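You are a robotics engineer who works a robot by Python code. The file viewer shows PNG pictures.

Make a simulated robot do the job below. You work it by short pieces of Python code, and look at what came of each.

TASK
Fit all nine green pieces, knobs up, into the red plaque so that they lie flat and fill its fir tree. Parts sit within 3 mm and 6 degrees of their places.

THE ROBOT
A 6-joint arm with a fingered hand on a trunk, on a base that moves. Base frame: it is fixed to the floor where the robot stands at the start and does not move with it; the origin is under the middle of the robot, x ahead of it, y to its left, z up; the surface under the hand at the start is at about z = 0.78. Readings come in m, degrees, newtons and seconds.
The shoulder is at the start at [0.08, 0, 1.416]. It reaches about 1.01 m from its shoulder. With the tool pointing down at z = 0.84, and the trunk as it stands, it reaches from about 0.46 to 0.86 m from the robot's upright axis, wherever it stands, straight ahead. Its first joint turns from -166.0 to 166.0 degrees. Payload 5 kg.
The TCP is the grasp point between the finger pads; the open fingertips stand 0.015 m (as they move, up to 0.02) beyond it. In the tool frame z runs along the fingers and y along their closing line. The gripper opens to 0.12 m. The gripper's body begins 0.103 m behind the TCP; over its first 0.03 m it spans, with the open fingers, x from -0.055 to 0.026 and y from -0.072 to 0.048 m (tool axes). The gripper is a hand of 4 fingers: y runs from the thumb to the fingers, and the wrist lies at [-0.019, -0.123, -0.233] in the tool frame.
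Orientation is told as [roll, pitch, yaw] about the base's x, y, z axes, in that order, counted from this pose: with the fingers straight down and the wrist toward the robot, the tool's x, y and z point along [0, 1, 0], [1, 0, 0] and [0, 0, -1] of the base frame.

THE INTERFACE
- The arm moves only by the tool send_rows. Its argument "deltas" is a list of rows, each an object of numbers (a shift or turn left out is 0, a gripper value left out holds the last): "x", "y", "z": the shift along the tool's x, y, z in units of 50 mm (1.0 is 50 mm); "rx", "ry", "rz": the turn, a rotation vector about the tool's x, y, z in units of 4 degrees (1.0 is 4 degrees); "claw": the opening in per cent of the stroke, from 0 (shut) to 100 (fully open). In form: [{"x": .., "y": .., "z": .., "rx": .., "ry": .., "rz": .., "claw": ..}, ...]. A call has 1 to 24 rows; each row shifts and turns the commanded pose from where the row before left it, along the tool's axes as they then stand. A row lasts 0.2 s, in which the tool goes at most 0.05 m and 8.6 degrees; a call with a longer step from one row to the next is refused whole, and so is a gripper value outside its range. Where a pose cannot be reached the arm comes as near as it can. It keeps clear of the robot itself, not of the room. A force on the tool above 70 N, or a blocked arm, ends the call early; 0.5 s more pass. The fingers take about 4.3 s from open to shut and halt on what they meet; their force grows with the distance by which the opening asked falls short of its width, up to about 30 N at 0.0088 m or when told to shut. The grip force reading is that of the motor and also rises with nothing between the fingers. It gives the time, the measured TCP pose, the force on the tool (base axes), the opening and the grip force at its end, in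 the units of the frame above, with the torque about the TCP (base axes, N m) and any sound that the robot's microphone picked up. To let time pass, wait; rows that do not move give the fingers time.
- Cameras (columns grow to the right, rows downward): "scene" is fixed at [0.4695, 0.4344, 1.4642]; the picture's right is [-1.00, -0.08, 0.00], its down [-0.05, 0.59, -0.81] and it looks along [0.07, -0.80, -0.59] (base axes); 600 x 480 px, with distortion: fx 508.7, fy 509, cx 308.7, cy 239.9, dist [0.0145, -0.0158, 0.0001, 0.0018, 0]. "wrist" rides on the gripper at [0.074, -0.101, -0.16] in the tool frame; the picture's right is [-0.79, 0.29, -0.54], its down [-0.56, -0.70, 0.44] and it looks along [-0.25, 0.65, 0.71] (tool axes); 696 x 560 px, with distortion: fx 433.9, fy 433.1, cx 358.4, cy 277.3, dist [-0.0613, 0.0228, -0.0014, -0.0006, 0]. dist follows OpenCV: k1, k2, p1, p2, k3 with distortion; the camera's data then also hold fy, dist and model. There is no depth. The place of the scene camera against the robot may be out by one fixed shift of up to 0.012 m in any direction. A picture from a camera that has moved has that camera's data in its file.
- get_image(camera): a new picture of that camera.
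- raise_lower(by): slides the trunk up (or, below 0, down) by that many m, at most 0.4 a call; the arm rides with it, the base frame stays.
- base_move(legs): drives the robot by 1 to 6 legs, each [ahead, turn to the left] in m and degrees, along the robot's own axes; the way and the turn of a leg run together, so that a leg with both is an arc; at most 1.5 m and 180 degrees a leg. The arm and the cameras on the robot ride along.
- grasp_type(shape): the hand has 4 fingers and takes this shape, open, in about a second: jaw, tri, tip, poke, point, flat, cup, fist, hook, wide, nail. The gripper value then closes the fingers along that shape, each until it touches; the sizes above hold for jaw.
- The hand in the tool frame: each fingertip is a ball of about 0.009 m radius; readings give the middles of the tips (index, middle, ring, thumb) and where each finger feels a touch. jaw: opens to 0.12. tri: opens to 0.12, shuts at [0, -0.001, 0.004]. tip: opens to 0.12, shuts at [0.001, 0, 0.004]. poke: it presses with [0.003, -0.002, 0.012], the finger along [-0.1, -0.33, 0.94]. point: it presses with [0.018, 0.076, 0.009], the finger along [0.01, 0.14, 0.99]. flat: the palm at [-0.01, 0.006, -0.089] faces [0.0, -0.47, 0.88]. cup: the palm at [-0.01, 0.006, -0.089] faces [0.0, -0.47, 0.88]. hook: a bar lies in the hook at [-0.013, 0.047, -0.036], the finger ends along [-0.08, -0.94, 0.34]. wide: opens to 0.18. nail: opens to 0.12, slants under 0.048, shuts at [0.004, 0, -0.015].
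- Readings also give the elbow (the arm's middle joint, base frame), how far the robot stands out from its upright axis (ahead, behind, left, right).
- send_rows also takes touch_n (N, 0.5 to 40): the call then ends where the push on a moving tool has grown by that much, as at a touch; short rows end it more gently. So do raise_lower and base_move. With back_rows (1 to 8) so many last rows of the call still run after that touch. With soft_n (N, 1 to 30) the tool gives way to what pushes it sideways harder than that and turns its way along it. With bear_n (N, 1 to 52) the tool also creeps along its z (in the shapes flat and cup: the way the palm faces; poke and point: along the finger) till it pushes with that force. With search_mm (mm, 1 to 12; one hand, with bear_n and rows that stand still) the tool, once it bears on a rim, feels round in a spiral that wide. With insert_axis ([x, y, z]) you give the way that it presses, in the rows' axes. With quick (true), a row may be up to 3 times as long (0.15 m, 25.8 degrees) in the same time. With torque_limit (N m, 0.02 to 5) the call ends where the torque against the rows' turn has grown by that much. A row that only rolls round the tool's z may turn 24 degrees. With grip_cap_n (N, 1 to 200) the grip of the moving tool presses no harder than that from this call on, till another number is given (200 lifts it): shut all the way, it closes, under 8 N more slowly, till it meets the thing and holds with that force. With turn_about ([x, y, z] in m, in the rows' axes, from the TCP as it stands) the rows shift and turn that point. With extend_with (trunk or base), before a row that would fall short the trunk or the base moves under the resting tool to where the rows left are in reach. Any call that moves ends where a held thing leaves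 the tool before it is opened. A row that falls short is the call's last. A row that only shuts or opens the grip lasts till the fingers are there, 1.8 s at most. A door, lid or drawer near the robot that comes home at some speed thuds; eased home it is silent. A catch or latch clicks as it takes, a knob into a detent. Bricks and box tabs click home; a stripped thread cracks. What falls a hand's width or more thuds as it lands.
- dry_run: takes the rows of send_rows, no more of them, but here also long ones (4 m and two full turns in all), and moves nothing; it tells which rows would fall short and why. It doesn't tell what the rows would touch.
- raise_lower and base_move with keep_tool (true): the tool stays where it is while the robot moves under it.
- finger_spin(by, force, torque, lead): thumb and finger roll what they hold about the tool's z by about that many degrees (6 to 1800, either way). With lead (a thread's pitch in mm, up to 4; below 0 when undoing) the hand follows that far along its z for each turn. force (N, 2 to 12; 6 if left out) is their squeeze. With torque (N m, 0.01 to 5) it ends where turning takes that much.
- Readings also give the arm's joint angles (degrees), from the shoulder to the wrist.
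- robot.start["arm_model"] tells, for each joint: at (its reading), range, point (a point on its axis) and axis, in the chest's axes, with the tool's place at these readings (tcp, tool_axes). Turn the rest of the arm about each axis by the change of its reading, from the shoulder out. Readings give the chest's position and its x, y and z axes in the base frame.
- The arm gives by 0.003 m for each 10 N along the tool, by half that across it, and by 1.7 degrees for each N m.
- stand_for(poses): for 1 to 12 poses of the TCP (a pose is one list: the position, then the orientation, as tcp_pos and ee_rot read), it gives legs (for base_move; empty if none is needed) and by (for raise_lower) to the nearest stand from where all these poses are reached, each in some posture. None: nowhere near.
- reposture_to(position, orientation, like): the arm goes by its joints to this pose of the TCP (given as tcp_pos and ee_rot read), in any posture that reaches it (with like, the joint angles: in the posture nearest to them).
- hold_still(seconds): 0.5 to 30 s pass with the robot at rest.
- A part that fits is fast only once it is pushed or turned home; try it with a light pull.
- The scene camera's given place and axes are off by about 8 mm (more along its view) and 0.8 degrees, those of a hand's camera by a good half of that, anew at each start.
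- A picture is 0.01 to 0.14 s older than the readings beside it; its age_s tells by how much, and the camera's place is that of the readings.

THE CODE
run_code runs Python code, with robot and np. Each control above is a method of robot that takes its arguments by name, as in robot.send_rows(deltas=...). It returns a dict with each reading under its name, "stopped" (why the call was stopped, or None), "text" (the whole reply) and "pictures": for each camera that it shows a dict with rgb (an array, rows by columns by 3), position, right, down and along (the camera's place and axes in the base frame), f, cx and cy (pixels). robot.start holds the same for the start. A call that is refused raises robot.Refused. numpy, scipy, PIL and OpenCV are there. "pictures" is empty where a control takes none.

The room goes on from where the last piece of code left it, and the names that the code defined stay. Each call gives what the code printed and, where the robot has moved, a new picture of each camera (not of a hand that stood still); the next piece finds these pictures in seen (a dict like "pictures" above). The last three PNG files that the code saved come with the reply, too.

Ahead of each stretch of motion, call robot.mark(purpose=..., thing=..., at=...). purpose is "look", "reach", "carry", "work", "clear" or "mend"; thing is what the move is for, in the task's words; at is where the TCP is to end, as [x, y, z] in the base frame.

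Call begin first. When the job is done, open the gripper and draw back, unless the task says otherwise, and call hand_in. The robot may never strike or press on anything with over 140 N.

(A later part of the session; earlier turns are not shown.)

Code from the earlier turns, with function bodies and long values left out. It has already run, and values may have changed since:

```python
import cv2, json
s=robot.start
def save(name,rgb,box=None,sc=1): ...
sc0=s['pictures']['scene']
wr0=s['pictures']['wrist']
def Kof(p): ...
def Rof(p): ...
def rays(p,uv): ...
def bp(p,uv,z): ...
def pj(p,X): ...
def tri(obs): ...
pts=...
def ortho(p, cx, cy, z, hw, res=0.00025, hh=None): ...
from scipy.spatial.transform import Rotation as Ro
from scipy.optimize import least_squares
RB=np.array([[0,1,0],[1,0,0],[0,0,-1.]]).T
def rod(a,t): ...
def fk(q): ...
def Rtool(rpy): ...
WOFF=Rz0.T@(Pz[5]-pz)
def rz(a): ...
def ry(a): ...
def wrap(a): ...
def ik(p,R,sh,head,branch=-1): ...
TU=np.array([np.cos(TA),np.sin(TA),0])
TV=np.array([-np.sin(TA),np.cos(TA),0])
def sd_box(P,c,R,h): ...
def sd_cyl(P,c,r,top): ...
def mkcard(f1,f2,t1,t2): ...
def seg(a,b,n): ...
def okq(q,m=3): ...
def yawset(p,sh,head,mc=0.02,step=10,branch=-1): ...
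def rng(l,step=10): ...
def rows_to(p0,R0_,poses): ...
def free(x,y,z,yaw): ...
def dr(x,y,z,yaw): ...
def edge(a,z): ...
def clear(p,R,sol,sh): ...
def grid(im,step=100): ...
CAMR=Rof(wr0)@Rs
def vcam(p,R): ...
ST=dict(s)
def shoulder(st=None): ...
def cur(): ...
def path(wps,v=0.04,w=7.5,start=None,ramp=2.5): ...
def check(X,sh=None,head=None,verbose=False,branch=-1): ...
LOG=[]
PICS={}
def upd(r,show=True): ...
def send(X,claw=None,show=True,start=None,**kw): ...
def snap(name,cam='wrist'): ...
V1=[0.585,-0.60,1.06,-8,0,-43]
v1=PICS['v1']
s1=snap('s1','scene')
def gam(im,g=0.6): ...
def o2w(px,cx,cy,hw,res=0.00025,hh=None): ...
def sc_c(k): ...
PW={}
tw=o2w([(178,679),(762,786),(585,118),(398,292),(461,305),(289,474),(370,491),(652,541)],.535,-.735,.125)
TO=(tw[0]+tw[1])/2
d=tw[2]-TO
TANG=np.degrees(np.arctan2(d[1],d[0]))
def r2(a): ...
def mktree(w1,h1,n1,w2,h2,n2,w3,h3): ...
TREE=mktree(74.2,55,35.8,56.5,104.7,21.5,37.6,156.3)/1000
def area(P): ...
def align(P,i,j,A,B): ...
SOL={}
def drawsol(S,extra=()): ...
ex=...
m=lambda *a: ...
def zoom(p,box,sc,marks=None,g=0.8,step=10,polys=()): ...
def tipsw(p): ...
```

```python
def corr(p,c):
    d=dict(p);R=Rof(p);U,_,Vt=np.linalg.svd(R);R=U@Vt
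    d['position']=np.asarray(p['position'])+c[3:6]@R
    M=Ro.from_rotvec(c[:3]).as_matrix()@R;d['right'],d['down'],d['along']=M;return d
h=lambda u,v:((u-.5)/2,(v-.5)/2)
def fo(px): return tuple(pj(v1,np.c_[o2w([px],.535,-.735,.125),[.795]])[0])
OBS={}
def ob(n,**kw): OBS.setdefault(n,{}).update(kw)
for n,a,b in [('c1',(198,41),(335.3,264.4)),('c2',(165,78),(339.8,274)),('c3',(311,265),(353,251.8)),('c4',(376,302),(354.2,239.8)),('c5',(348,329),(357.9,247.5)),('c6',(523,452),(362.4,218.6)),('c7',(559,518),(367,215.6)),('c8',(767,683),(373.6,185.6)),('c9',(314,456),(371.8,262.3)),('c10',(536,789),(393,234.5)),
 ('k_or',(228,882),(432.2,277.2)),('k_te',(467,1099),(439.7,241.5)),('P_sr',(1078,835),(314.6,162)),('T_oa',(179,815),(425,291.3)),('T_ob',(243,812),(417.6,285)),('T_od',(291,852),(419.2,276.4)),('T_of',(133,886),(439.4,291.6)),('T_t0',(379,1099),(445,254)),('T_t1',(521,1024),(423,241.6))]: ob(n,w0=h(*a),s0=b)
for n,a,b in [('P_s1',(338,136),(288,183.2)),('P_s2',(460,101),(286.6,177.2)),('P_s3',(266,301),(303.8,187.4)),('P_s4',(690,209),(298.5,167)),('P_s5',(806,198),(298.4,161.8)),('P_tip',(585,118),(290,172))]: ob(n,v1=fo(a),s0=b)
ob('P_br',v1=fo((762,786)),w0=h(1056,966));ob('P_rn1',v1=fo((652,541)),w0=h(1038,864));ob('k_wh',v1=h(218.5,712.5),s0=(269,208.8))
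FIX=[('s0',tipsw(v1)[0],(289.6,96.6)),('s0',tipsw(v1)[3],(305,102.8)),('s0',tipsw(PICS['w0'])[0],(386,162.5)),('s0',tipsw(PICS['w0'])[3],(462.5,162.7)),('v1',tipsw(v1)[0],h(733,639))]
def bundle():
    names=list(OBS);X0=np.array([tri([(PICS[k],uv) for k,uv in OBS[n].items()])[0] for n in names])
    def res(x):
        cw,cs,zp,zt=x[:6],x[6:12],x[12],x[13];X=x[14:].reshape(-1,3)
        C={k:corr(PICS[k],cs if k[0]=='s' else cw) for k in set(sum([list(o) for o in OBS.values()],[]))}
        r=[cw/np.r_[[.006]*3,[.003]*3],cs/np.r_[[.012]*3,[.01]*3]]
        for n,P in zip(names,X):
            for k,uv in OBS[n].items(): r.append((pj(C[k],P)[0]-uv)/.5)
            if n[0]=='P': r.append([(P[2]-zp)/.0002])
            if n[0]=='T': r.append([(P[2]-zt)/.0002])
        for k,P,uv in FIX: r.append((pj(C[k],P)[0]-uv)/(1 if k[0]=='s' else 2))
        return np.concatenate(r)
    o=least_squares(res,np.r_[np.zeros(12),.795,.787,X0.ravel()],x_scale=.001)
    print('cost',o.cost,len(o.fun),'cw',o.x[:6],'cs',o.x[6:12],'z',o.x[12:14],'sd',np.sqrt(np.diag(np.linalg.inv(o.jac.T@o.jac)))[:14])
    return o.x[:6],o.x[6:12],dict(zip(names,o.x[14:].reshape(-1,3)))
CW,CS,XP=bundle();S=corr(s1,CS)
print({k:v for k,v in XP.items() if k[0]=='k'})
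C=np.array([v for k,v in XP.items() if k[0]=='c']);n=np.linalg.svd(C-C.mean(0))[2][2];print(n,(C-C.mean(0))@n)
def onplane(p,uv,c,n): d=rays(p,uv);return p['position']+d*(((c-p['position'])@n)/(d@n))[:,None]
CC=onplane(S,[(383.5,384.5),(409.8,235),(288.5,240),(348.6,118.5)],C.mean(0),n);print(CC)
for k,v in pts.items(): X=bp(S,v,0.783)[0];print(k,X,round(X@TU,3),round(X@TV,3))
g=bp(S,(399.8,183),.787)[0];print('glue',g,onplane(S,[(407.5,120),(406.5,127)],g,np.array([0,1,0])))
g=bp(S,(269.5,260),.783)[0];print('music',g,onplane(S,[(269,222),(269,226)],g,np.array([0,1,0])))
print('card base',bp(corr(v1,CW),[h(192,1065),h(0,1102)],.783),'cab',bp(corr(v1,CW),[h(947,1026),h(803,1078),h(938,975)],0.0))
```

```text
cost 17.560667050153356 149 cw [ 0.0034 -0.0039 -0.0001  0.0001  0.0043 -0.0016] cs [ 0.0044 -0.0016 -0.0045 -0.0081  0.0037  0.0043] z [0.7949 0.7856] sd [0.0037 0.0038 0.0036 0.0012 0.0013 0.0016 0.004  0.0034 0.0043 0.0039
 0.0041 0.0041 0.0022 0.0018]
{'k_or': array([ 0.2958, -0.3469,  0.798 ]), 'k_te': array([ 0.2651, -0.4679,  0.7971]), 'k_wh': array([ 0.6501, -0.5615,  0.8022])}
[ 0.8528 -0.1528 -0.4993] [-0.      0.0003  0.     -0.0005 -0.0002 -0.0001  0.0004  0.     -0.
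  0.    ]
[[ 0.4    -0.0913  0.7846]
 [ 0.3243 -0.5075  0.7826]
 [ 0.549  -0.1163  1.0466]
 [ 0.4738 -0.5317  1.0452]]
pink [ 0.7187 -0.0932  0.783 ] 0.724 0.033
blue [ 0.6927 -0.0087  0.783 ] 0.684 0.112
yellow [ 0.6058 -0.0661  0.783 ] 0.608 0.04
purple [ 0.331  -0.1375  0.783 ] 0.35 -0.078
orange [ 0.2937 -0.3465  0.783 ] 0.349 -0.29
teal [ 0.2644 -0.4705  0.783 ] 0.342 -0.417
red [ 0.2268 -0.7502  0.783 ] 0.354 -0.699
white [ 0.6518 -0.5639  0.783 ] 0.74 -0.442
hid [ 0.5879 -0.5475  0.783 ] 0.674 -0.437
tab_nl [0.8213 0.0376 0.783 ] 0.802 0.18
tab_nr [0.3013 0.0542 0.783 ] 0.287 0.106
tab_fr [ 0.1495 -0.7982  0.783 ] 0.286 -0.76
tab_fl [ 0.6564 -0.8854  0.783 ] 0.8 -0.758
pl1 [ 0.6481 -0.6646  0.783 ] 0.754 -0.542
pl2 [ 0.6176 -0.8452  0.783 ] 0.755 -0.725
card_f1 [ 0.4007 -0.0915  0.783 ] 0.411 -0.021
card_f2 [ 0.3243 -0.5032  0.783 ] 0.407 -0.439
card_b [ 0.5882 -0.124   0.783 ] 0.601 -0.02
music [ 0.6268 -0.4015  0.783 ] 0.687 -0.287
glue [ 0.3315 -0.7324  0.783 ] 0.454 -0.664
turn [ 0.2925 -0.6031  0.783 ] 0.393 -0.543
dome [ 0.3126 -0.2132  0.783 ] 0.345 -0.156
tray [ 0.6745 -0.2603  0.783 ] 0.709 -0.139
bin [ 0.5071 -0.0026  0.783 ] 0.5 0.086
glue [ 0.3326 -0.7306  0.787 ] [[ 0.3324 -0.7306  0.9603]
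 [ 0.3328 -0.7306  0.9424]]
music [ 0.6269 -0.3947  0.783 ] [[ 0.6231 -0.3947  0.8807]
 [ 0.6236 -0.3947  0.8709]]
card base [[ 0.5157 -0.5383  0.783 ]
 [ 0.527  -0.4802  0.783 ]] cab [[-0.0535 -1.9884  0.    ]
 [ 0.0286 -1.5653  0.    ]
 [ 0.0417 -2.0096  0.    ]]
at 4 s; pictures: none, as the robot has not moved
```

```python
ZT=0.7856;ZK=0.799
V=corr(v1,CW);W0=corr(PICS['w0'],CW)
src=dict(pink=(s1,S),blue=(s1,S),yellow=(s1,S),purple=(s1,S),red=(s1,S),orange=(wr0,W0),teal=(wr0,W0),white=(v1,V),grey=(v1,V))
PW0=dict(PW)
for k,(a,b) in src.items(): PW[k]=bp(b,pj(a,np.c_[PW0[k],[.787]*len(PW0[k])]),ZT)[:,:2]
KN={k:bp(S,uv,ZK)[0,:2] for k,uv in dict(pink=(189.1,367),blue=(190.7,413.2),yellow=(253.6,384.6),purple=(424.3,359.6),red=(440.3,177.6)).items()}
KN['orange']=XP['k_or'][:2];KN['teal']=XP['k_te'][:2];KN['white']=bp(V,h(218.5,712.5),ZK)[0,:2];KN['grey']=bp(V,h(162,916),ZK)[0,:2]
tw2=bp(V,pj(v1,np.c_[tw,[.795]*8]),.7949)[:,:2];TO=(tw2[0]+tw2[1])/2;d=tw2[2]-TO;TANG=np.degrees(np.arctan2(d[1],d[0]));print(TO,TANG,(tw2-TO)@r2(TANG)*1000)
def rigid(A,B):
    a=A-A.mean(0);b=B-B.mean(0);th=np.degrees(np.arctan2((a[:,0]*b[:,1]-a[:,1]*b[:,0]).sum(),(a*b).sum()));return th,B.mean(0)-r2(th)@A.mean(0)
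KT={};ROT={}
for k in PW:
    th,t=rigid(PW[k],SOL[k][0]);KT[k]=r2(th)@KN[k]+t;ROT[k]=float(wrap(th+TANG));print(k,KN[k],(KT[k]*1000).round(1),round(ROT[k]))
KG={k:TO+r2(TANG)@v for k,v in KT.items()}
TR=np.c_[TU,TV,[0,0,1]]
binc=bp(S,[(276,408),(323.5,389),(350,430),(299,454)],.812)
d=binc[1]-binc[0];Rbin=rz(np.arctan2(d[1],d[0]))
OB={'card':mkcard(*CC),'wall':lambda P:0.805-P@TU,
 'prop':lambda P:sd_box(P,.55*TU-.228*TV+[0,0,.88],TR,np.array([.04,.125,.1])),
 'music':lambda P:np.minimum(sd_cyl(P,(.627,-.395),.063,.82),sd_cyl(P,(.627,-.395),.033,.882)),
 'glue':lambda P:np.minimum(sd_cyl(P,(.3326,-.7306),.016,.944),sd_cyl(P,(.3326,-.7306),.004,.962)),
 'turn':lambda P:sd_cyl(P,(.2925,-.603),.048,.805),
 'dome':lambda P:sd_cyl(P,(.3126,-.2132),.033,.835),
 'bin':lambda P:sd_box(P,binc.mean(0)-[0,0,.016],Rbin,np.array([.048,.048,.018])),
 'tray':lambda P:sd_box(P,np.array([.6745,-.2603,.795]),np.eye(3),np.array([.067,.035,.018]))}
HP=np.vstack([seg((.001,.022,0),(.008,.05,-.03),3),[(.008,.052,-.06)],seg((-.014,.03,-.04),(-.014,.05,-.06),2),seg((-.036,.03,-.05),(-.04,.05,-.065),2),[(-.011,-.004,-.055),(-.032,-.008,-.065)],seg((0,-.022,0),(0,-.045,-.025),3),seg((0,-.052,-.05),(-.005,-.04,-.115),4),
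  seg((.005,.025,-.10),(.0,-.045,-.145),4),seg((-.036,.025,-.10),(-.035,-.045,-.145),4),[(.078,-.111,-.171)],[(.04,-.085,-.168)],seg((-.019,-.07,-.165),WOFF,3)])
HR=np.r_[[.011]*3,[.012]*7,[.013]*3,[.02]*4,[.025]*8,.025,.012,.04,.042,.056]
def yawset(p,sh,head,mc=0.015,step=5,branch=-1):
    out=[]
    for y in range(-180,180,step):
        R=Rtool([0,0,y]);p=np.array(p)
        if sh is None:
            P=p+HP@R.T
            if min((f(P)-HR).min() for f in OB.values())>mc: out.append(y)
            continue
        so=ik(p,R,np.array(sh),head,branch)
        if so and okq(so[0]) and abs(so[0][0])<125 and clear(p,R,so,np.array(sh))[0]>mc: out.append(y)
    return out
def table(sh,head):
    for k in PW:
        a=yawset((*KN[k],.805),sh,head);b=yawset((*KG[k],.813),sh,head)
        c=[y for y in b if wrap(y-5*round(ROT[k]/5)) in a]
        print('  %-7s pick %-34s place %-34s both(place) %s'%(k,rng(a,5),rng(b,5),rng(c,5)))
print('hand only');table(None,0)
for u,v,hh in [(.08,.014,1.416),(.2,-.42,1.5),(.16,-.48,1.5),(.08,-.6,1.45),(.08,-.8,1.45),(.25,-1.0,1.5)]:
    print(u,v,hh);table(u*TU+v*TV+[0,0,hh],-10)
```

```text
[ 0.4703 -0.7276] -10.720211598537638 [[ -0.1428  74.482 ]
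 [  0.1428 -74.482 ]
 [156.4497   0.    ]
 [105.1067  38.0713]
 [104.7917  21.9495]
 [ 55.3623  56.557 ]
 [ 54.8792  35.8162]
 [ 55.4572 -36.02  ]]
pink [ 0.7155 -0.0907] [79.5 14.4] 80
blue [ 0.6902 -0.0061] [ 14.7 -42.4] 88
yellow [ 0.6051 -0.0643] [17.6 -3.1] -172
purple [ 0.3328 -0.1353] [49.6  1.7] -14
red [ 0.2291 -0.745 ] [18.1 38.2] -136
orange [ 0.2958 -0.3469] [ 44.3 -29.5] -99
teal [ 0.2651 -0.4679] [120.8   8.3] -3
white [ 0.6507 -0.5623] [43.9 30.7] -92
grey [ 0.5739 -0.5321] [ 89.  -18.2] 71
hand only
  pink    pick -80..-25 55..75                    place -105..100                          both(place) 0..55
  blue    pick -100..10 50..95                    place -180..5 35..175                    both(place) -180..-175 -10..5 35..100 140..175
  yellow  pick -180..-80 150..175                 place -180..20 50..175                   both(place) -20..20 50..110
  purple  pick -15..25 130..140                   place -130..120                          both(place) -30..10 115..120
  red     pick -120..35 60..125                   place -180..-120 -60..-45 -30..40 60..175 both(place) -180..-120 -60..-45 -30..-10 105..175
  orange  pick -125..140                          place -140..120                          both(place) -140..40
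  teal    pick -180..-175 -130..175               place -85..80                            both(place) -85..80
  white   pick -75..-65                           place -140..-105 -65..120                both(place) -
  grey    pick -115..-110 55..105                 place -100..95                           both(place) -45..-40
0.08 0.014 1.416
  pink    pick -80..-30                           place -                                  both(place) -
  blue    pick -100..10                           place -                                  both(place) -
  yellow  pick -170..-165 -125..-80               place -                                  both(place) -
  purple  pick -15..25                            place -                                  both(place) -
  red     pick -105..-70                          place -                                  both(place) -
  orange  pick -125..40                           place -                                  both(place) -
  teal    pick -175..-175 -130..60                place -                                  both(place) -
  white   pick -                                  place -                                  both(place) -
  grey    pick -                                  place -                                  both(place) -
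0.2 -0.42 1.5
  pink    pick -                                  place -65..80                            both(place) -
  blue    pick -                                  place -180..5 35..100 160..175           both(place) -
  yellow  pick -                                  place -180..-155 -90..20 50..125 160..175 both(place) -
  purple  pick -15..25 130..140                   place -80..95                            both(place) -30..10
  red     pick -120..35                           place -180..-175 -60..-45 -30..40 60..135 165..175 both(place) -180..-175 105..135 165..175
  orange  pick -75..140                           place -140..85                           both(place) -140..40
  teal    pick -105..100                          place -65..60                            both(place) -65..60
  white   pick -                                  place -65..120                           both(place) -
  grey    pick 55..75                             place -85..65                            both(place) -
0.16 -0.48 1.5
  pink    pick -                                  place -70..80                            both(place) -
  blue    pick -                                  place -180..5 35..100 175..175           both(place) -
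  yellow  pick -                                  place -180..-130 -95..20 50..120 170..175 both(place) -
  purple  pick -15..25 130..140                   place -130..-130 -85..90                 both(place) -30..10
  red     pick -120..35 60..60                    place -180..-160 -60..-45 -30..40 60..140 175..175 both(place) -180..-160 105..140 175..175
  orange  pick -75..140                           place -140..85                           both(place) -140..40
  teal    pick -95..120                           place -75..60                            both(place) -75..60
  white   pick -                                  place -65..105                           both(place) -
  grey    pick 55..105                            place -100..65                           both(place) -
0.08 -0.6 1.45
  pink    pick -                                  place -105..80                           both(place) -
  blue    pick -                                  place -165..5 35..110                    both(place) -
  yellow  pick -                                  place -160..20 50..115                   both(place) -
  purple  pick -15..25 130..140                   place -130..95                           both(place) -30..10
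  red     pick -120..35 60..70                    place -155..-145 -60..-45 -30..40 60..120 both(place) -155..-145 105..120
  orange  pick -65..140                           place -140..90                           both(place) -140..40
  teal    pick -70..125                           place -85..60                            both(place) -75..60
  white   pick -                                  place -140..-135 -65..100                both(place) -
  grey    pick 55..90                             place -100..70                           both(place) -
0.08 -0.8 1.45
  pink    pick -                                  place -90..85                            both(place) -
  blue    pick -                                  place -135..5 35..125                    both(place) -
  yellow  pick -                                  place -120..20 50..120                   both(place) -
  purple  pick -                                  place -105..100                          both(place) -
  red     pick -80..35 60..110                    place -60..-45 -30..40 60..115           both(place) -60..-45 -30..-25
  orange  pick -60..140                           place -115..105                          both(place) -115..40
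  teal    pick -180..-180 -70..175                place -75..65                            both(place) -75..65
  white   pick -                                  place -65..100                           both(place) -
  grey    pick 55..65                             place -90..80                            both(place) -
0.25 -1.0 1.5
  pink    pick -                                  place -70..100                           both(place) -
  blue    pick -                                  place -125..5 35..175                    both(place) -
  yellow  pick -                                  place -100..20 50..150                   both(place) -
  purple  pick -                                  place -85..120                           both(place) -
  red     pick -50..35 60..125                    place -60..-45 -30..40 60..135           both(place) -60..-45 -30..-10
  orange  pick -                                  place -100..120                          both(place) -
  teal    pick -15..140                           place -60..80                            both(place) -20..80
  white   pick -                                  place -65..120                           both(place) -
  grey    pick -                                  place -80..95                            both(place) -
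at 4 s; pictures: none, as the robot has not moved
```

```python
for uv in [(126,459),(133,478),(151.5,466),(155,478)]:
    d=rays(S,uv)[0];o=S['position']
    for ins in (0.03,0.05,0.07):
        t=(0.18-ins-o@TV)/(d@TV);X=o+t*d;print(uv,ins,round(0.801-X@TU,3),round(X[2],3),end=' | ')
    print()
d=rays(S,(351,100))[0];t=(-1.99-S['position']@TV)/(d@TV);print('wall u',(S['position']+t*d)@TU)
A=[0.67,-0.02,1.01,0,0,-50]
X=path([[0.61,-0.48,1.115,0,0,-38],[0.665,-0.16,1.115,0,0,-35],A]);check(X,verbose=True)
B=[*KN['yellow'],0.86,0,0,-112]
X2=path([[0.635,-0.03,0.92,0,0,-88],B],start=A);check(X2,verbose=True)
for P_ in (A,B):
    c=vcam(P_[:3],Rtool(P_[3:]));print({k:pj(c,[*KN[k],.79]).round() for k in ('blue','pink','yellow')})
check([np.array([*KN['yellow'],0.805,0,0,-112])])
```

```text
(126, 459) 0.03 0.007 0.686 | (126, 459) 0.05 -0.016 0.643 | (126, 459) 0.07 -0.038 0.601 | 
(133, 478) 0.03 0.006 0.628 | (133, 478) 0.05 -0.017 0.581 | (133, 478) 0.07 -0.039 0.535 | 
(151.5, 466) 0.03 0.052 0.685 | (151.5, 466) 0.05 0.032 0.642 | (151.5, 466) 0.07 0.012 0.599 | 
(155, 478) 0.03 0.05 0.648 | (155, 478) 0.05 0.031 0.603 | (155, 478) 0.07 0.011 0.558 | 
wall u 0.8176535612599156
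0 [  0.5856  -0.5907   1.0665  -7.2333   0.1786 -42.4136] [ 50.  49.   0.  68.  -1. -80. -10.] 0.061 wall
1 [  0.5908  -0.5688   1.0803  -5.1694   0.1276 -41.2925] [ 49.  48.   0.  73.   1. -84.  -9.] 0.061 wall
2 [  0.598   -0.5368   1.0989  -2.4016   0.0593 -39.7829] [ 48.  47.   0.  78.   3. -89.  -8.] 0.06 wall
3 [  0.6054  -0.5024   1.1122  -0.4164   0.0103 -38.5233] [ 46.  46.   0.  84.   4. -93.  -6.] 0.06 wall
4 [  0.6129  -0.4656   1.115    0.       0.     -37.758 ] [ 44.  44.   0.  89.   4. -96.  -4.] 0.059 wall
5 [  0.6205  -0.4287   1.115    0.       0.     -37.1861] [ 40.  41.   0.  93.   2. -98.  -2.] 0.058 wall
6 [  0.6282  -0.3918   1.115    0.       0.     -36.6802] [  37.   40.    0.   97.    0. -100.   -0.] 0.056 wall
7 [  0.6358  -0.3549   1.115    0.       0.     -36.2352] [  34.   38.    0.  101.   -2. -102.    2.] 0.055 wall
8 [  0.6431  -0.3179   1.115    0.       0.     -35.8499] [  30.   37.    0.  104.   -4. -103.    4.] 0.054 wall
9 [  0.6499  -0.2808   1.115    0.       0.     -35.526 ] [  26.   35.    0.  106.   -6. -105.    6.] 0.054 wall
10 [  0.656   -0.2436   1.115    0.       0.     -35.269 ] [  22.   34.    0.  108.   -8. -106.    8.] 0.054 wall
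11 [  0.661   -0.2062   1.115    0.       0.     -35.0889] [  18.   34.    0.  110.  -11. -107.   11.] 0.056 wall
12 [  0.6645  -0.1687   1.115    0.       0.     -35.0034] [  13.   33.    0.  111.  -13. -109.   13.] 0.059 wall
13 [  0.6665  -0.1317   1.1093   0.       0.     -35.7934] [   9.   32.    0.  112.  -17. -109.   16.] 0.063 wall
14 [  0.668   -0.0993   1.0904   0.       0.     -38.4623] [   4.   30.    0.  111.  -21. -108.   22.] 0.068 wall
15 [  0.6691  -0.0711   1.0654   0.       0.     -42.001 ] [   0.   28.    0.  109.  -25. -106.   28.] 0.073 wall
16 [  0.6698  -0.0452   1.038    0.       0.     -45.9221] [  -4.   26.    0.  107.  -28. -105.   35.] 0.079 wall
17 [  0.67    -0.0276   1.0184   0.       0.     -48.77  ] [  -6.   25.    0.  104.  -31. -104.   41.] 0.083 wall
18 [  0.67  -0.02   1.01   0.     0.   -50.  ] [  -7.   25.    0.  103.  -31. -104.   43.] 0.085 wall
rows 19 clear (0.054, 'wall', 8) limits ok True qmin [  -7.   25.    0.   68.  -31. -109.  -10.] qmax [ 50.  49.   0. 112.   4. -80.  43.]
0 [  0.6685  -0.02     1.0053   0.       0.     -52.0667] [  -8.   25.    0.  102.  -32. -104.   45.] 0.087 wall
1 [  0.6647  -0.0204   0.9941   0.       0.     -56.8889] [  -8.   25.    0.  100.  -34. -105.   50.] 0.093 wall
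2 [  0.6589  -0.0215   0.978    0.       0.     -63.7778] [  -9.   25.    0.   98.  -37. -106.   57.] 0.084 card
3 [  0.6526  -0.0233   0.9618   0.       0.     -70.6667] [ -10.   25.    0.   95.  -39. -108.   64.] 0.073 card
4 [  0.6459  -0.0256   0.9453   0.       0.     -77.5556] [ -10.   25.    0.   91.  -40. -109.   72.] 0.064 card
5 [  0.6388  -0.0284   0.9286   0.       0.     -84.4444] [ -10.   25.    0.   88.  -40. -111.   79.] 0.059 card
6 [  0.6313  -0.0322   0.9118   0.       0.     -91.3333] [ -10.   25.    0.   85.  -40. -113.   86.] 0.057 card
7 [  0.6232  -0.0402   0.8948   0.       0.     -98.2222] [  -9.   26.    0.   81.  -39. -114.   93.] 0.052 card
8 [   0.6143   -0.0515    0.8775    0.        0.     -105.1111] [  -8.   26.    0.   78.  -38. -115.  100.] 0.046 card
9 [   0.6079   -0.0604    0.8653    0.        0.     -109.9333] [  -7.   26.    0.   76.  -37. -115.  105.] 0.041 card
10 [   0.6051   -0.0643    0.86      0.        0.     -112.    ] [  -6.   26.    0.   75.  -36. -115.  106.] 0.039 card
rows 11 clear (0.039, 'card', 10) limits ok False qmin [ -10.   25.    0.   75.  -40. -115.   45.] qmax [  -6.   26.    0.  102.  -32. -104.  106.]
{'blue': array([[193., 424.]]), 'pink': array([[269., 365.]]), 'yellow': array([[291., 490.]])}
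{'blue': array([[110., 508.]]), 'pink': array([[ 96., 317.]]), 'yellow': array([[296., 399.]])}
rows 1 clear (0.033, 'bin', 0) limits ok True qmin [  -6.   26.    0.   65.  -34. -108.  112.] qmax [  -6.   26.    0.   65.  -34. -108.  112.]
at 4 s; pictures: none, as the robot has not moved
```

```python
OB['wall']=lambda P:0.812-P@TU
robot.mark(purpose='reach',thing='green piece with the yellow knob',at=[float(KN['yellow'][0]),float(KN['yellow'][1]),0.805])
A=[0.665,-0.01,0.985,0,0,-52]
X=path([[0.61,-0.48,1.115,0,0,-38],[0.665,-0.16,1.115,0,0,-35],A])
if check(X):
    send(X,show='all');p=snap('y1');save('a.png',p['rgb'],None,2)
```

```text
rows 19 clear (0.059, 'wall', 8) limits ok True qmin [  -9.   23.    0.   68.  -32. -109.  -10.] qmax [ 50.  49.   0. 112.   4. -80.  47.]
t: 8.3
tcp_pos: [0.6693, -0.0115, 0.9839]
ee_rot: [-0.1, -0.1, -52.2]
contact_force: [0.5, -1.3, 0.0]
torque: [-0.01, -0.02, 0.0]
width: 0.0283
gripper_force: 0.0
shape: tip
fingertips: [[0.0007, 0.0239, 0.0054], [-0.0111, -0.0042, -0.055], [-0.0318, -0.0079, -0.0649], [0.001, -0.0252, 0.0042]]
joint angles: [-8.5, 23.6, 0.0, 100.2, -32.5, -101.5, 47.7]
elbow: [0.2773, 0.0312, 1.0606]
joints allow a turn about the tool's z of: [30.0, -140.0]
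trunk travel left (down, up): [-0.696, 0.144]
robot x, y, heading: [-0.0011, -0.001, -0.1]
stands out: [0.718, 0.296, 0.338, 0.338]
chest position: [0.0009, -0.001, 1.4159]
chest axes: [[1.0, 0.0, -0.0001], [0.0, 1.0, 0.0], [0.0001, 0.0, 1.0]] {"joints allow a turn about the tool's z of": [30.0, -140.0]}
at 8 s; pictures: scene, wrist, a.png
```

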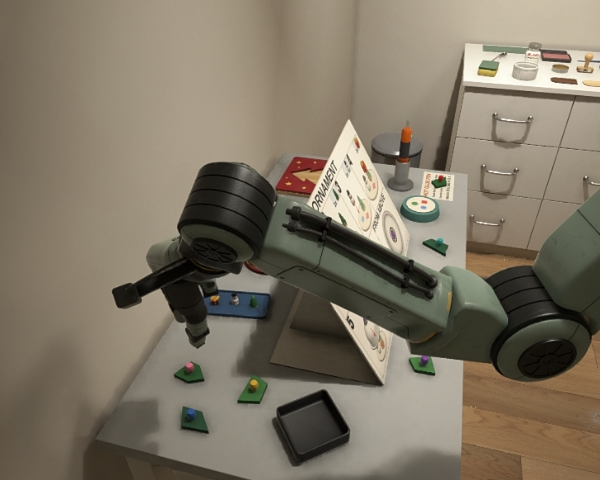

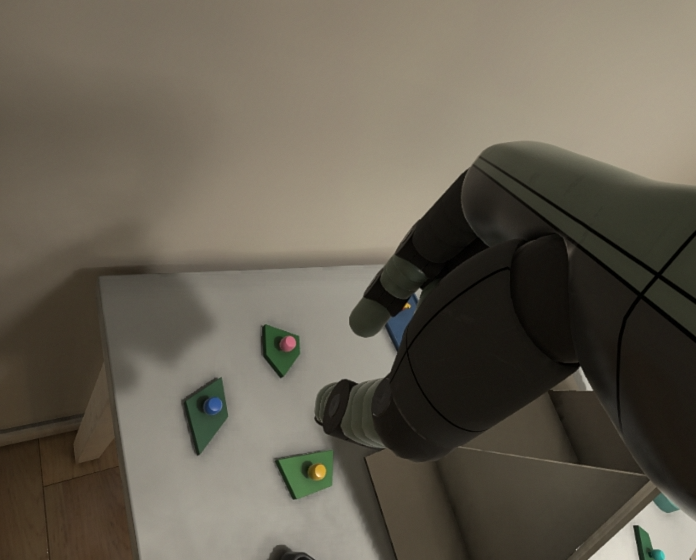

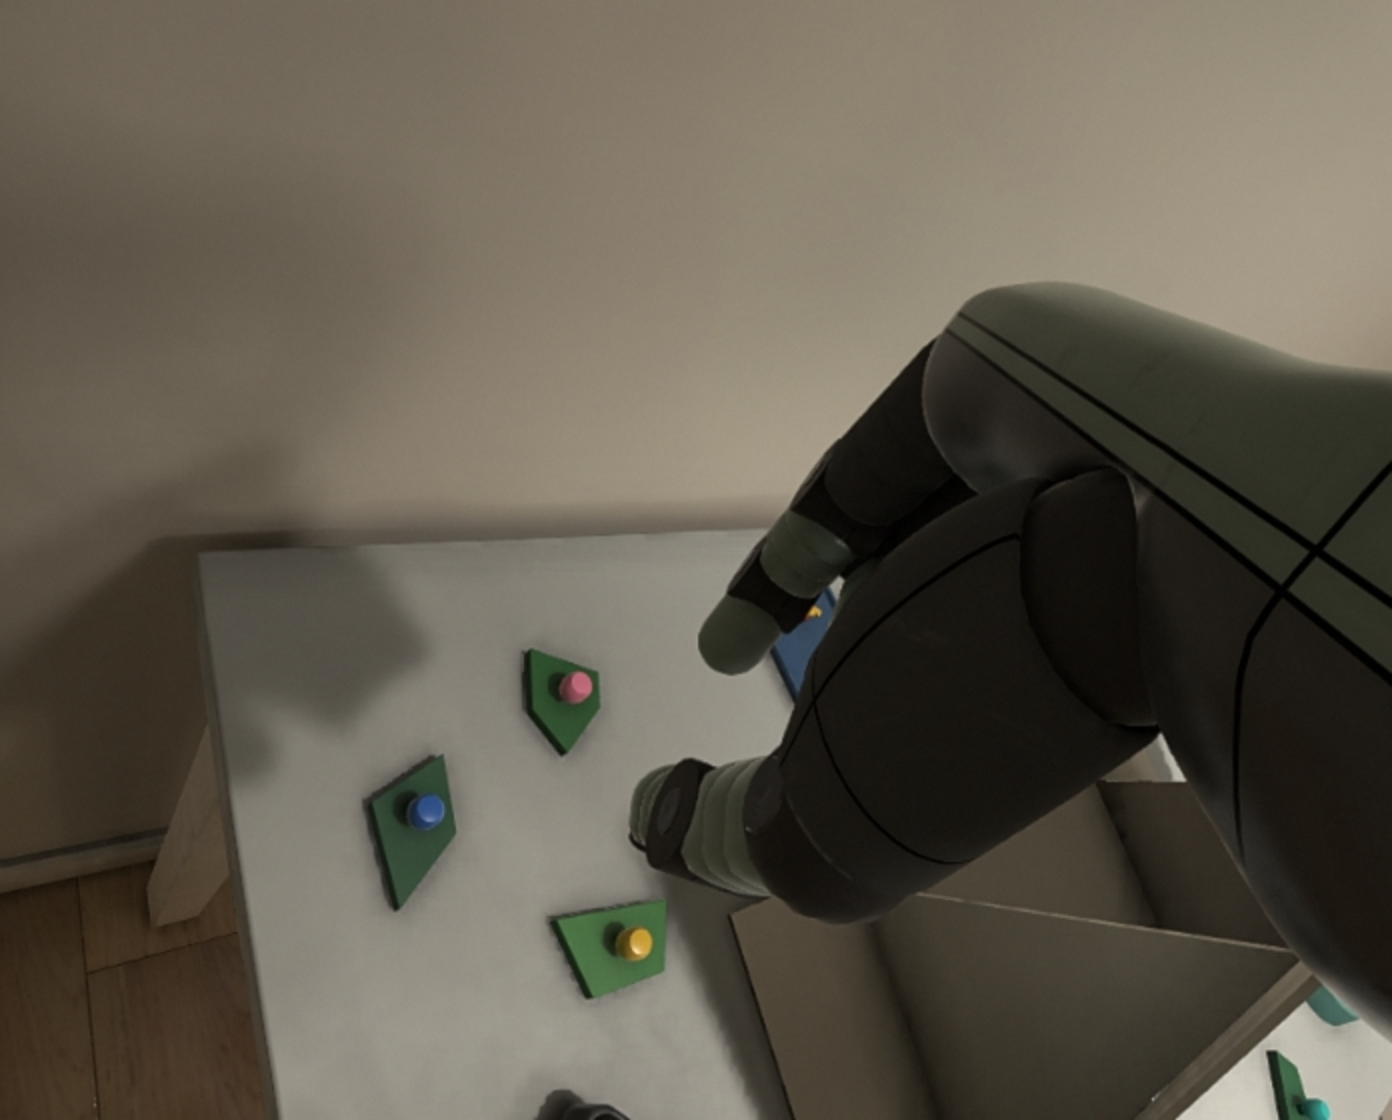

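```python
y1=PICS['y1'];Y=corr(y1,CW)
for n_,uv in dict(leg_a=(158,927),leg_b=(198,915),leg_c=(147,890),sk1=(0,893),sk2=(150,862)).items(): X_=bp(Y,h(*uv),0)[0];print(n_,round(X_@TU,3),round(X_@TV,3))
for uv in [(200,553),(770,529),(283,1119)]: X_=bp(Y,h(*uv),.78)[0];print(round(X_@TU,3),round(X_@TV,3))
# commanded pose: integrate the rows sent so far
def Tm(x): T=np.eye(4);T[:3,:3]=Rtool(x[3:]);T[:3,3]=x[:3];return T
def xT(T): return np.r_[T[:3,3],Ro.from_matrix(T[:3,:3]@RB.T).as_euler('xyz',degrees=True)]
m0=np.r_[LOG[0]['tcp_pos'],LOG[0]['ee_rot']]
for st in (m0,np.r_[m0[:3],0,0,0]):
    T=Tm(st)@np.linalg.inv(Tm(m0))@Tm(V1);print(xT(T),v1['pose']);T=T@np.linalg.inv(Tm(v1['pose']))@Tm(A);print(xT(T),cur())
for k in ('w0','v1','y1'):
    p=PICS[k];R=Rtool(p['pose'][3:]);print(R.T@(p['position']-p['pose'][:3]),np.degrees(Ro.from_matrix(Rof(p)@R@CAMR.T).as_rotvec()))
save('a.png',zoom(y1,(170,310,350,510),6,polys=[pj(Y,np.c_[PW[k],[ZT]*len(PW[k])]) for k in ('pink','blue','yellow')]))
```

```text
leg_a 0.744 0.148
leg_b 0.745 0.11
leg_c 0.785 0.154
sk1 0.816 0.278
sk2 0.813 0.148
0.806 0.174
0.804 -0.14
0.594 0.175
[  0.585  -0.6     1.06   -8.      0.    -43.   ] [  0.5834  -0.6001   1.0607  -8.1      0.2    -42.9   ]
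[  0.6679  -0.0101   0.984    0.1304  -0.1817 -52.1004] [  0.6693  -0.0115   0.9839  -0.1     -0.1    -52.2   ]
[  0.5847  -0.6004   1.0603  -8.073   -0.0683 -43.1   ] [  0.5834  -0.6001   1.0607  -8.1      0.2    -42.9   ]
[  0.6686  -0.0108   0.9833   0.0691  -0.2607 -52.2001] [  0.6693  -0.0115   0.9839  -0.1     -0.1    -52.2   ]
[ 0.0748 -0.1029 -0.1599] [-0. -0.  0.]
[ 0.0745 -0.1009 -0.1602] [-0.1238  0.1259 -0.0888]
[ 0.0725 -0.1022 -0.1593] [-0.2798  0.1686 -0.0753]
at 8 s; pictures: a.png
```

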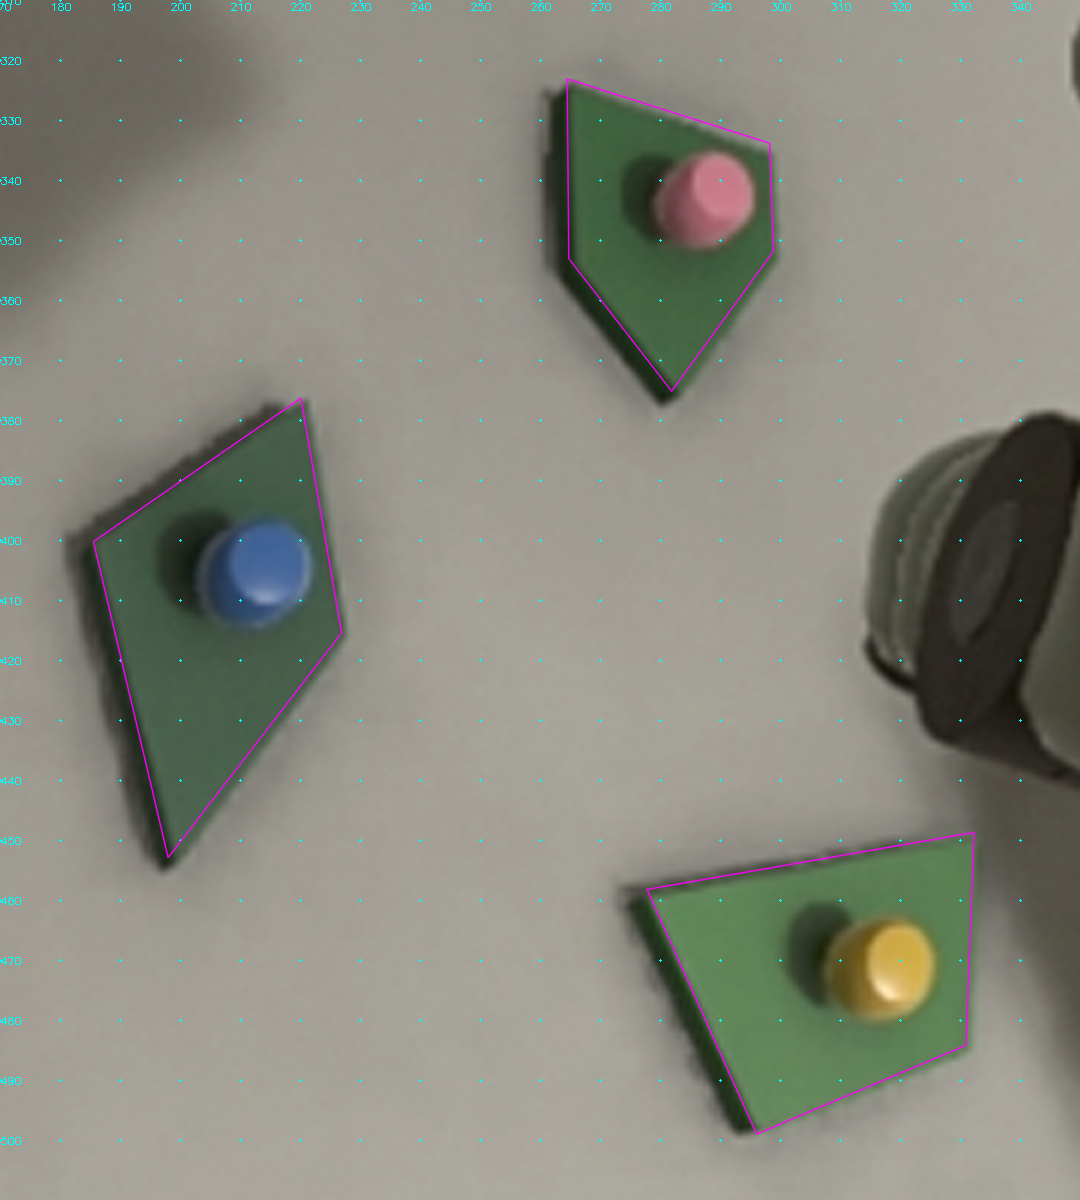

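```python
CAMP=np.array([0.074,-0.101,-0.16]);CAMR=Rof(wr0)@RB
def campose(p):
    R=Rof(p).T@CAMR;U,_,Vt=np.linalg.svd(R);R=U@Vt;T=np.eye(4);T[:3,:3]=R;T[:3,3]=p['position']-R@CAMP;return xT(T)
def fkpose(q,st):
    p_,R_,_,_=fk(np.array(q));Rc=np.array(st['chest axes']).T;T=np.eye(4);T[:3,:3]=Rc@R_;T[:3,3]=st['chest position']+Rc@p_;return xT(T)
for k,st in (('w0',s),('v1',LOG[1]),('y1',LOG[2])): print(k,PICS[k]['pose'],campose(PICS[k]),fkpose(st['joint angles'],st),sep='\n   ')
T=Tm(campose(wr0))@np.linalg.inv(Tm(m0))@Tm(V1);print(xT(T));T=T@np.linalg.inv(Tm(v1['pose']))@Tm(A);print(xT(T))
print(campose(seen['wrist']))
for k,uv,su in (('yellow',(316.5,471.5),(253.6,384.6)),('pink',(287.2,343.3),(189.1,367)),('blue',(212.2,405.5),(190.7,413.2))): print(k,tri([(Y,uv),(S,su)]),bp(Y,uv,ZK),KN[k])
```

```text
w0
   [ 0.3352 -0.413   1.0199  0.1     0.      0.1   ]
   [ 0.3332 -0.4127  1.0199  0.      0.     -0.    ]
   [ 0.335  -0.4134  1.02   -0.0558 -0.0036  0.0076]
v1
   [  0.5834  -0.6001   1.0607  -8.1      0.2    -42.9   ]
   [  0.5841  -0.5997   1.0608  -8.0182   0.145  -42.9333]
   [  0.5845  -0.6003   1.0604  -8.0048   0.1883 -42.9487]
y1
   [  0.6693  -0.0115   0.9839  -0.1     -0.1    -52.2   ]
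   [  0.6681  -0.0115   0.9833   0.0478  -0.2454 -52.1274]
   [  0.6684  -0.0122   0.9824  -0.0479  -0.0852 -52.2654]
[  0.5828  -0.6001   1.0602  -8.073   -0.0683 -43.1   ]
[  0.6667  -0.0105   0.9832   0.0691  -0.2607 -52.2001]
[  0.6681  -0.0115   0.9833   0.0478  -0.2454 -52.1274]
yellow (array([ 0.6051, -0.065 ,  0.7982]), [array([-0.2, -0. ]), array([ 0.1, -0.1])]) [[ 0.6052 -0.0648  0.799 ]] [ 0.6051 -0.0643]
pink (array([ 0.7149, -0.0904,  0.7999]), [array([-0.5, -0.1]), array([ 0.2, -0.2])]) [[ 0.7148 -0.0914  0.799 ]] [ 0.7155 -0.0907]
blue (array([ 0.6902, -0.0072,  0.7979]), [array([-0.5, -0.2]), array([ 0.3, -0.2])]) [[ 0.6898 -0.0071  0.799 ]] [ 0.6902 -0.0061]
at 8 s; pictures: none, as the robot has not moved
```

```python
CMD=np.array([0.668,-0.0112,0.9833,0.02,-0.2,-52.2])
def send(X,claw=None,show=True,**kw):
    global CMD
    X=np.atleast_2d(np.array(X,float))
    nch=-(-len(X)//24)
    for ch in np.array_split(np.arange(len(X)),nch):
        rows=rows_to(CMD[:3],Rtool(CMD[3:]),[(x[:3],Rtool(x[3:])) for x in X[ch]])
        if claw is not None:
            for j,r_ in zip(ch,rows):
                c=claw[min(j,len(claw)-1)] if isinstance(claw,(list,tuple)) else claw
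                if c is not None: r_['claw']=float(c)
        r=upd(robot.send_rows(deltas=rows,**kw),show)
        CMD=X[ch][-1].copy()
        if r['stopped'] or 'bear_n' in kw or 'soft_n' in kw: CMD=cur();break
    return r
def go(wps,claw=None,v=0.04,w=7.5,force=False,**kw):
    X=path(wps,v=v,w=w,start=CMD)
    if not check(X) and not force: raise RuntimeError('path not clear')
    return send(X,claw,**kw)
def poses(p): print(' cmd',CMD,'\n tcp',p['pose'],'\n cam',campose(p),'\n fk ',fkpose(ST['joint angles'],ST))
_snap=snap
def snap(name,cam='wrist'):
    p=_snap(name,cam);p['cmd']=CMD.copy();p['fk']=fkpose(ST['joint angles'],ST);return p
KN['yellow']=np.array([.6051,-.0648])
go([[0.635,-0.028,0.91,0,0,-82],[*KN['yellow'],0.84,0,0,-112]])
p=snap('y2');poses(p);save('a.png',p['rgb'],None,2)
```

```text
rows 10 clear (0.041, 'bin', 9) limits ok True qmin [ -10.   23.    0.   72.  -39. -113.   50.] qmax [  -6.   26.    0.  100.  -34. -102.  108.]
t 10.8 | stopped None | tcp_pos [0.6056, -0.0638, 0.8398] | ee_rot [0.1, 0.0, -112.0] | contact_force [-0.4, 0.0, -0.5] | width 0.0283 | gripper_force 0.1 {"joints allow a turn about the tool's z of": [10.0, -260.0]}
 cmd [   0.6051   -0.0648    0.84      0.        0.     -112.    ] 
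 tcp [   0.6056   -0.0638    0.8398    0.1       0.     -112.    ] 
 cam [   0.6055   -0.0652    0.8407    0.0345   -0.0974 -112.0916] 
 fk  [   0.6058   -0.065     0.8386    0.05     -0.0111 -112.0687]
at 11 s; pictures: scene, wrist, a.png
```

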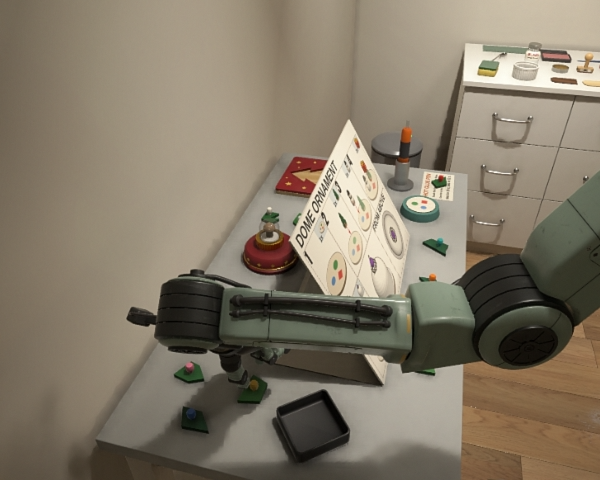

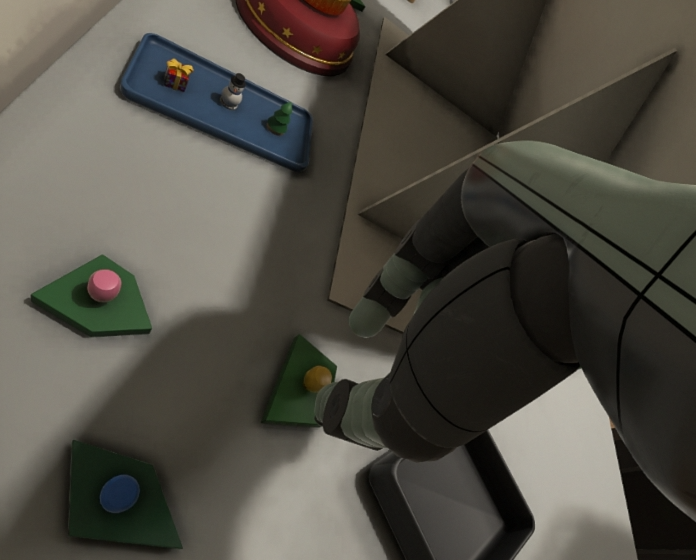

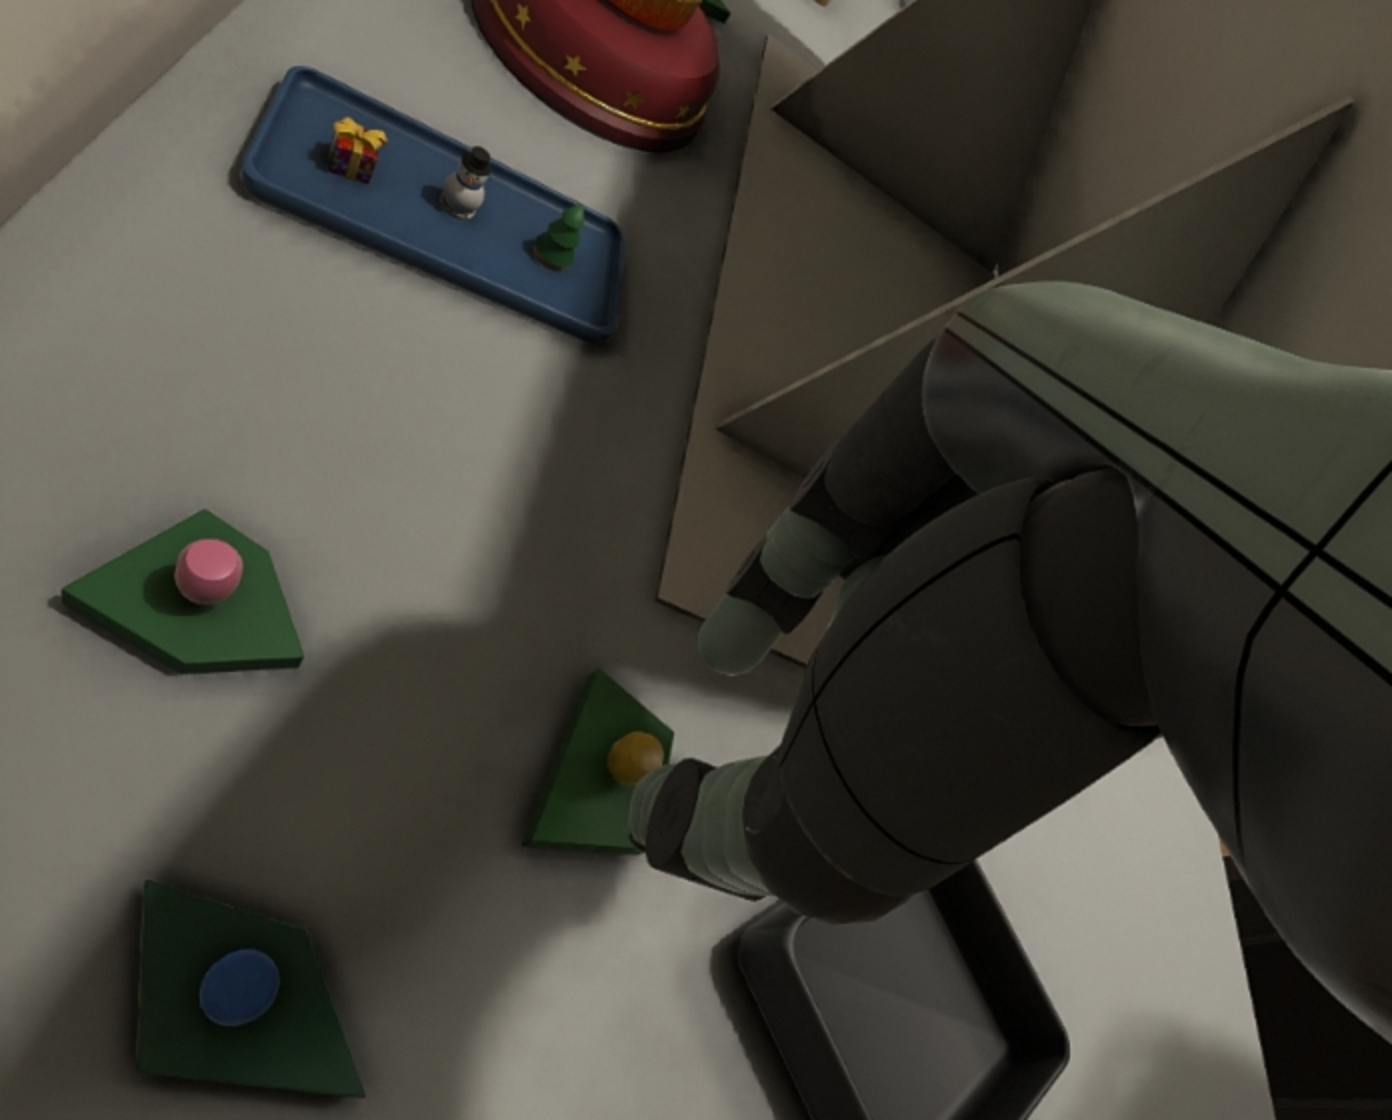

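```python
from scipy.ndimage import map_coordinates, gaussian_filter1d
def best(p):
    L=[p['pose'],campose(p)]+([p['fk']] if 'fk' in p else [])+([p['cmd']] if 'cmd' in p else [])
    L=np.array(L);L[:,5]=L[0,5]+wrap(L[:,5]-L[0,5]);return L.mean(0)
for k,st in (('w0',s),('v1',LOG[1]),('y1',LOG[2])): PICS[k]['fk']=fkpose(st['joint angles'],st)
def wcam(p,cw=None,d=None):
    x=p.get('best')
    if x is None: x=p['best']=best(p)
    R=Rtool(x[3:]);t=x[:3]
    if d is not None: t=t+d[3:];R=Ro.from_rotvec(d[:3]).as_matrix()@R
    c=corr(vcam(t,R),CW if cw is None else cw);c['rgb']=p['rgb'];return c
def P3(P,z): return np.c_[P,np.full(len(P),z)]
def handmask(p,pad=3):
    c=corr(vcam(np.zeros(3),np.eye(3)),CW);M=np.zeros((560,696),np.uint8);t=p['tips']
    def cap(a,b,ra,rb):
        for X,r_ in zip(seg(a,b,12),np.linspace(ra,rb,12)):
            u=pj(c,X)[0];cv2.circle(M,(int(u[0]),int(u[1])),int(434*r_/((X-c['position'])@c['along']))+pad,1,-1)
    cap(t[0],t[0]+[.003,.016,-.016],.008,.009);cap(t[0]+[.003,.016,-.016],(.008,.04,-.06),.009,.012)
    cap(t[3],t[3]+[0,-.014,-.012],.009,.0125);cap(t[3]+[0,-.014,-.012],(0,-.052,-.06),.0125,.015)
    cv2.fillPoly(M,[np.array([(385,390),(410,300),(470,140),(696,170),(696,520),(580,370),(490,435),(430,465),(385,455)])],1)
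    return M
def knobmask(M,c,K,z0,pad=2):
    for z_,r_ in ((0.001,.005),(.006,.0068),(.011,.0074),(.016,.007),(.019,.006)):
        a=np.linspace(0,6.28,20);u=pj(c,np.c_[K[0]+r_*np.cos(a),K[1]+r_*np.sin(a),np.full(20,z0+z_)])
        if np.abs(u).max()<2000: cv2.fillPoly(M,[u.round().astype(np.int32)],1);cv2.polylines(M,[u.round().astype(np.int32)],True,1,2*pad+1)
    return M
def edges(c,P,mask=None,sr=2.0,hole=False,end=3,minc=2.5,chan=None):
    # P: 3D polygon, clockwise from above. returns (edge index, pixel)
    im=c['rgb'].astype(float);Yl=im@[.299,.587,.114] if chan is None else im@np.array(chan);out=[];n=len(P)
    ss=np.arange(-sr-2,sr+2.01,.25)
    for i in range(n):
        A_,B_=P[i],P[(i+1)%n];a,b=pj(c,[A_,B_]);L=np.linalg.norm(b-a)
        if L<2*end+2 or L>1500: continue
        e=(B_-A_)/np.linalg.norm(B_-A_);no=np.array([-e[1],e[0],0])*(-1 if hole else 1)
        mid=(A_+B_)/2;um=pj(c,[mid,mid+no*.001,mid-[0,0,.005]])
        tg=(b-a)/L;nn=np.array([-tg[1],tg[0]]);nn*=np.sign(nn@(um[1]-um[0]));side=nn@(um[2]-um[0])
        if .3<side<2.2 and chan is None: continue
        for f in np.arange(end,L-end,2)/L:
            u=pj(c,A_+f*(B_-A_))[0]
            if not(5<u[0]<690 and 5<u[1]<554): continue
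            if mask is not None and mask[int(round(u[1])),int(round(u[0]))]: continue
            pr=np.mean([map_coordinates(Yl,((u+ss[:,None]*nn+o*tg).T)[::-1],order=1) for o in(-1,0,1)],0)
            g=gaussian_filter1d(pr,2.2,order=1)*4
            g=-g if (side>0.3 or chan is not None) else np.abs(g)
            w=np.where(np.abs(ss)<=sr,g,0);j=int(w.argmax())
            if w[j]<minc or g[j]<g[j-1] or g[j]<g[j+1]: continue
            o=ss[j]+.25*.5*(g[j-1]-g[j+1])/(g[j-1]-2*g[j]+g[j+1]-1e-9)
            out.append((i,*(u+o*nn)))
    return np.array(out).reshape(-1,3)
def eres(c,P,E):
    if not len(E): return np.zeros(0)
    i=E[:,0].astype(int);N=np.cross(P[i]-c['position'],P[(i+1)%len(P)]-c['position']);Nc=N@Rof(c).T
    return (rays(c,E[:,1:3])*N).sum(1)/np.hypot(Nc[:,0],Nc[:,1])*434
y2=PICS['y2'];c=wcam(y2);M=handmask(y2)
for k in ('pink','blue','yellow'): knobmask(M,c,KN[k],ZT)
EE=[edges(c,P3(PW[k],ZT),M,3,minc=1.5) for k in ('pink','blue','yellow')]
ct=[x[:,0] for x in cv2.findContours(M,cv2.RETR_LIST,cv2.CHAIN_APPROX_SIMPLE)[0]]
save('a.png',zoom(y2,(20,240,420,560),4,np.vstack(EE)[:,1:],.55,20,polys=[pj(c,P3(PW[k],ZT)) for k in ('pink','blue','yellow')]+ct))
save('b.png',zoom(y2,(20,245,160,345),10,None,.55))
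save('c.png',zoom(y2,(250,280,420,450),7,pj(c,y2['best'][:3]+y2['tips']@Rtool(y2['best'][3:]).T),.5))
```

```text
at 11 s; pictures: a.png, b.png, c.png
```

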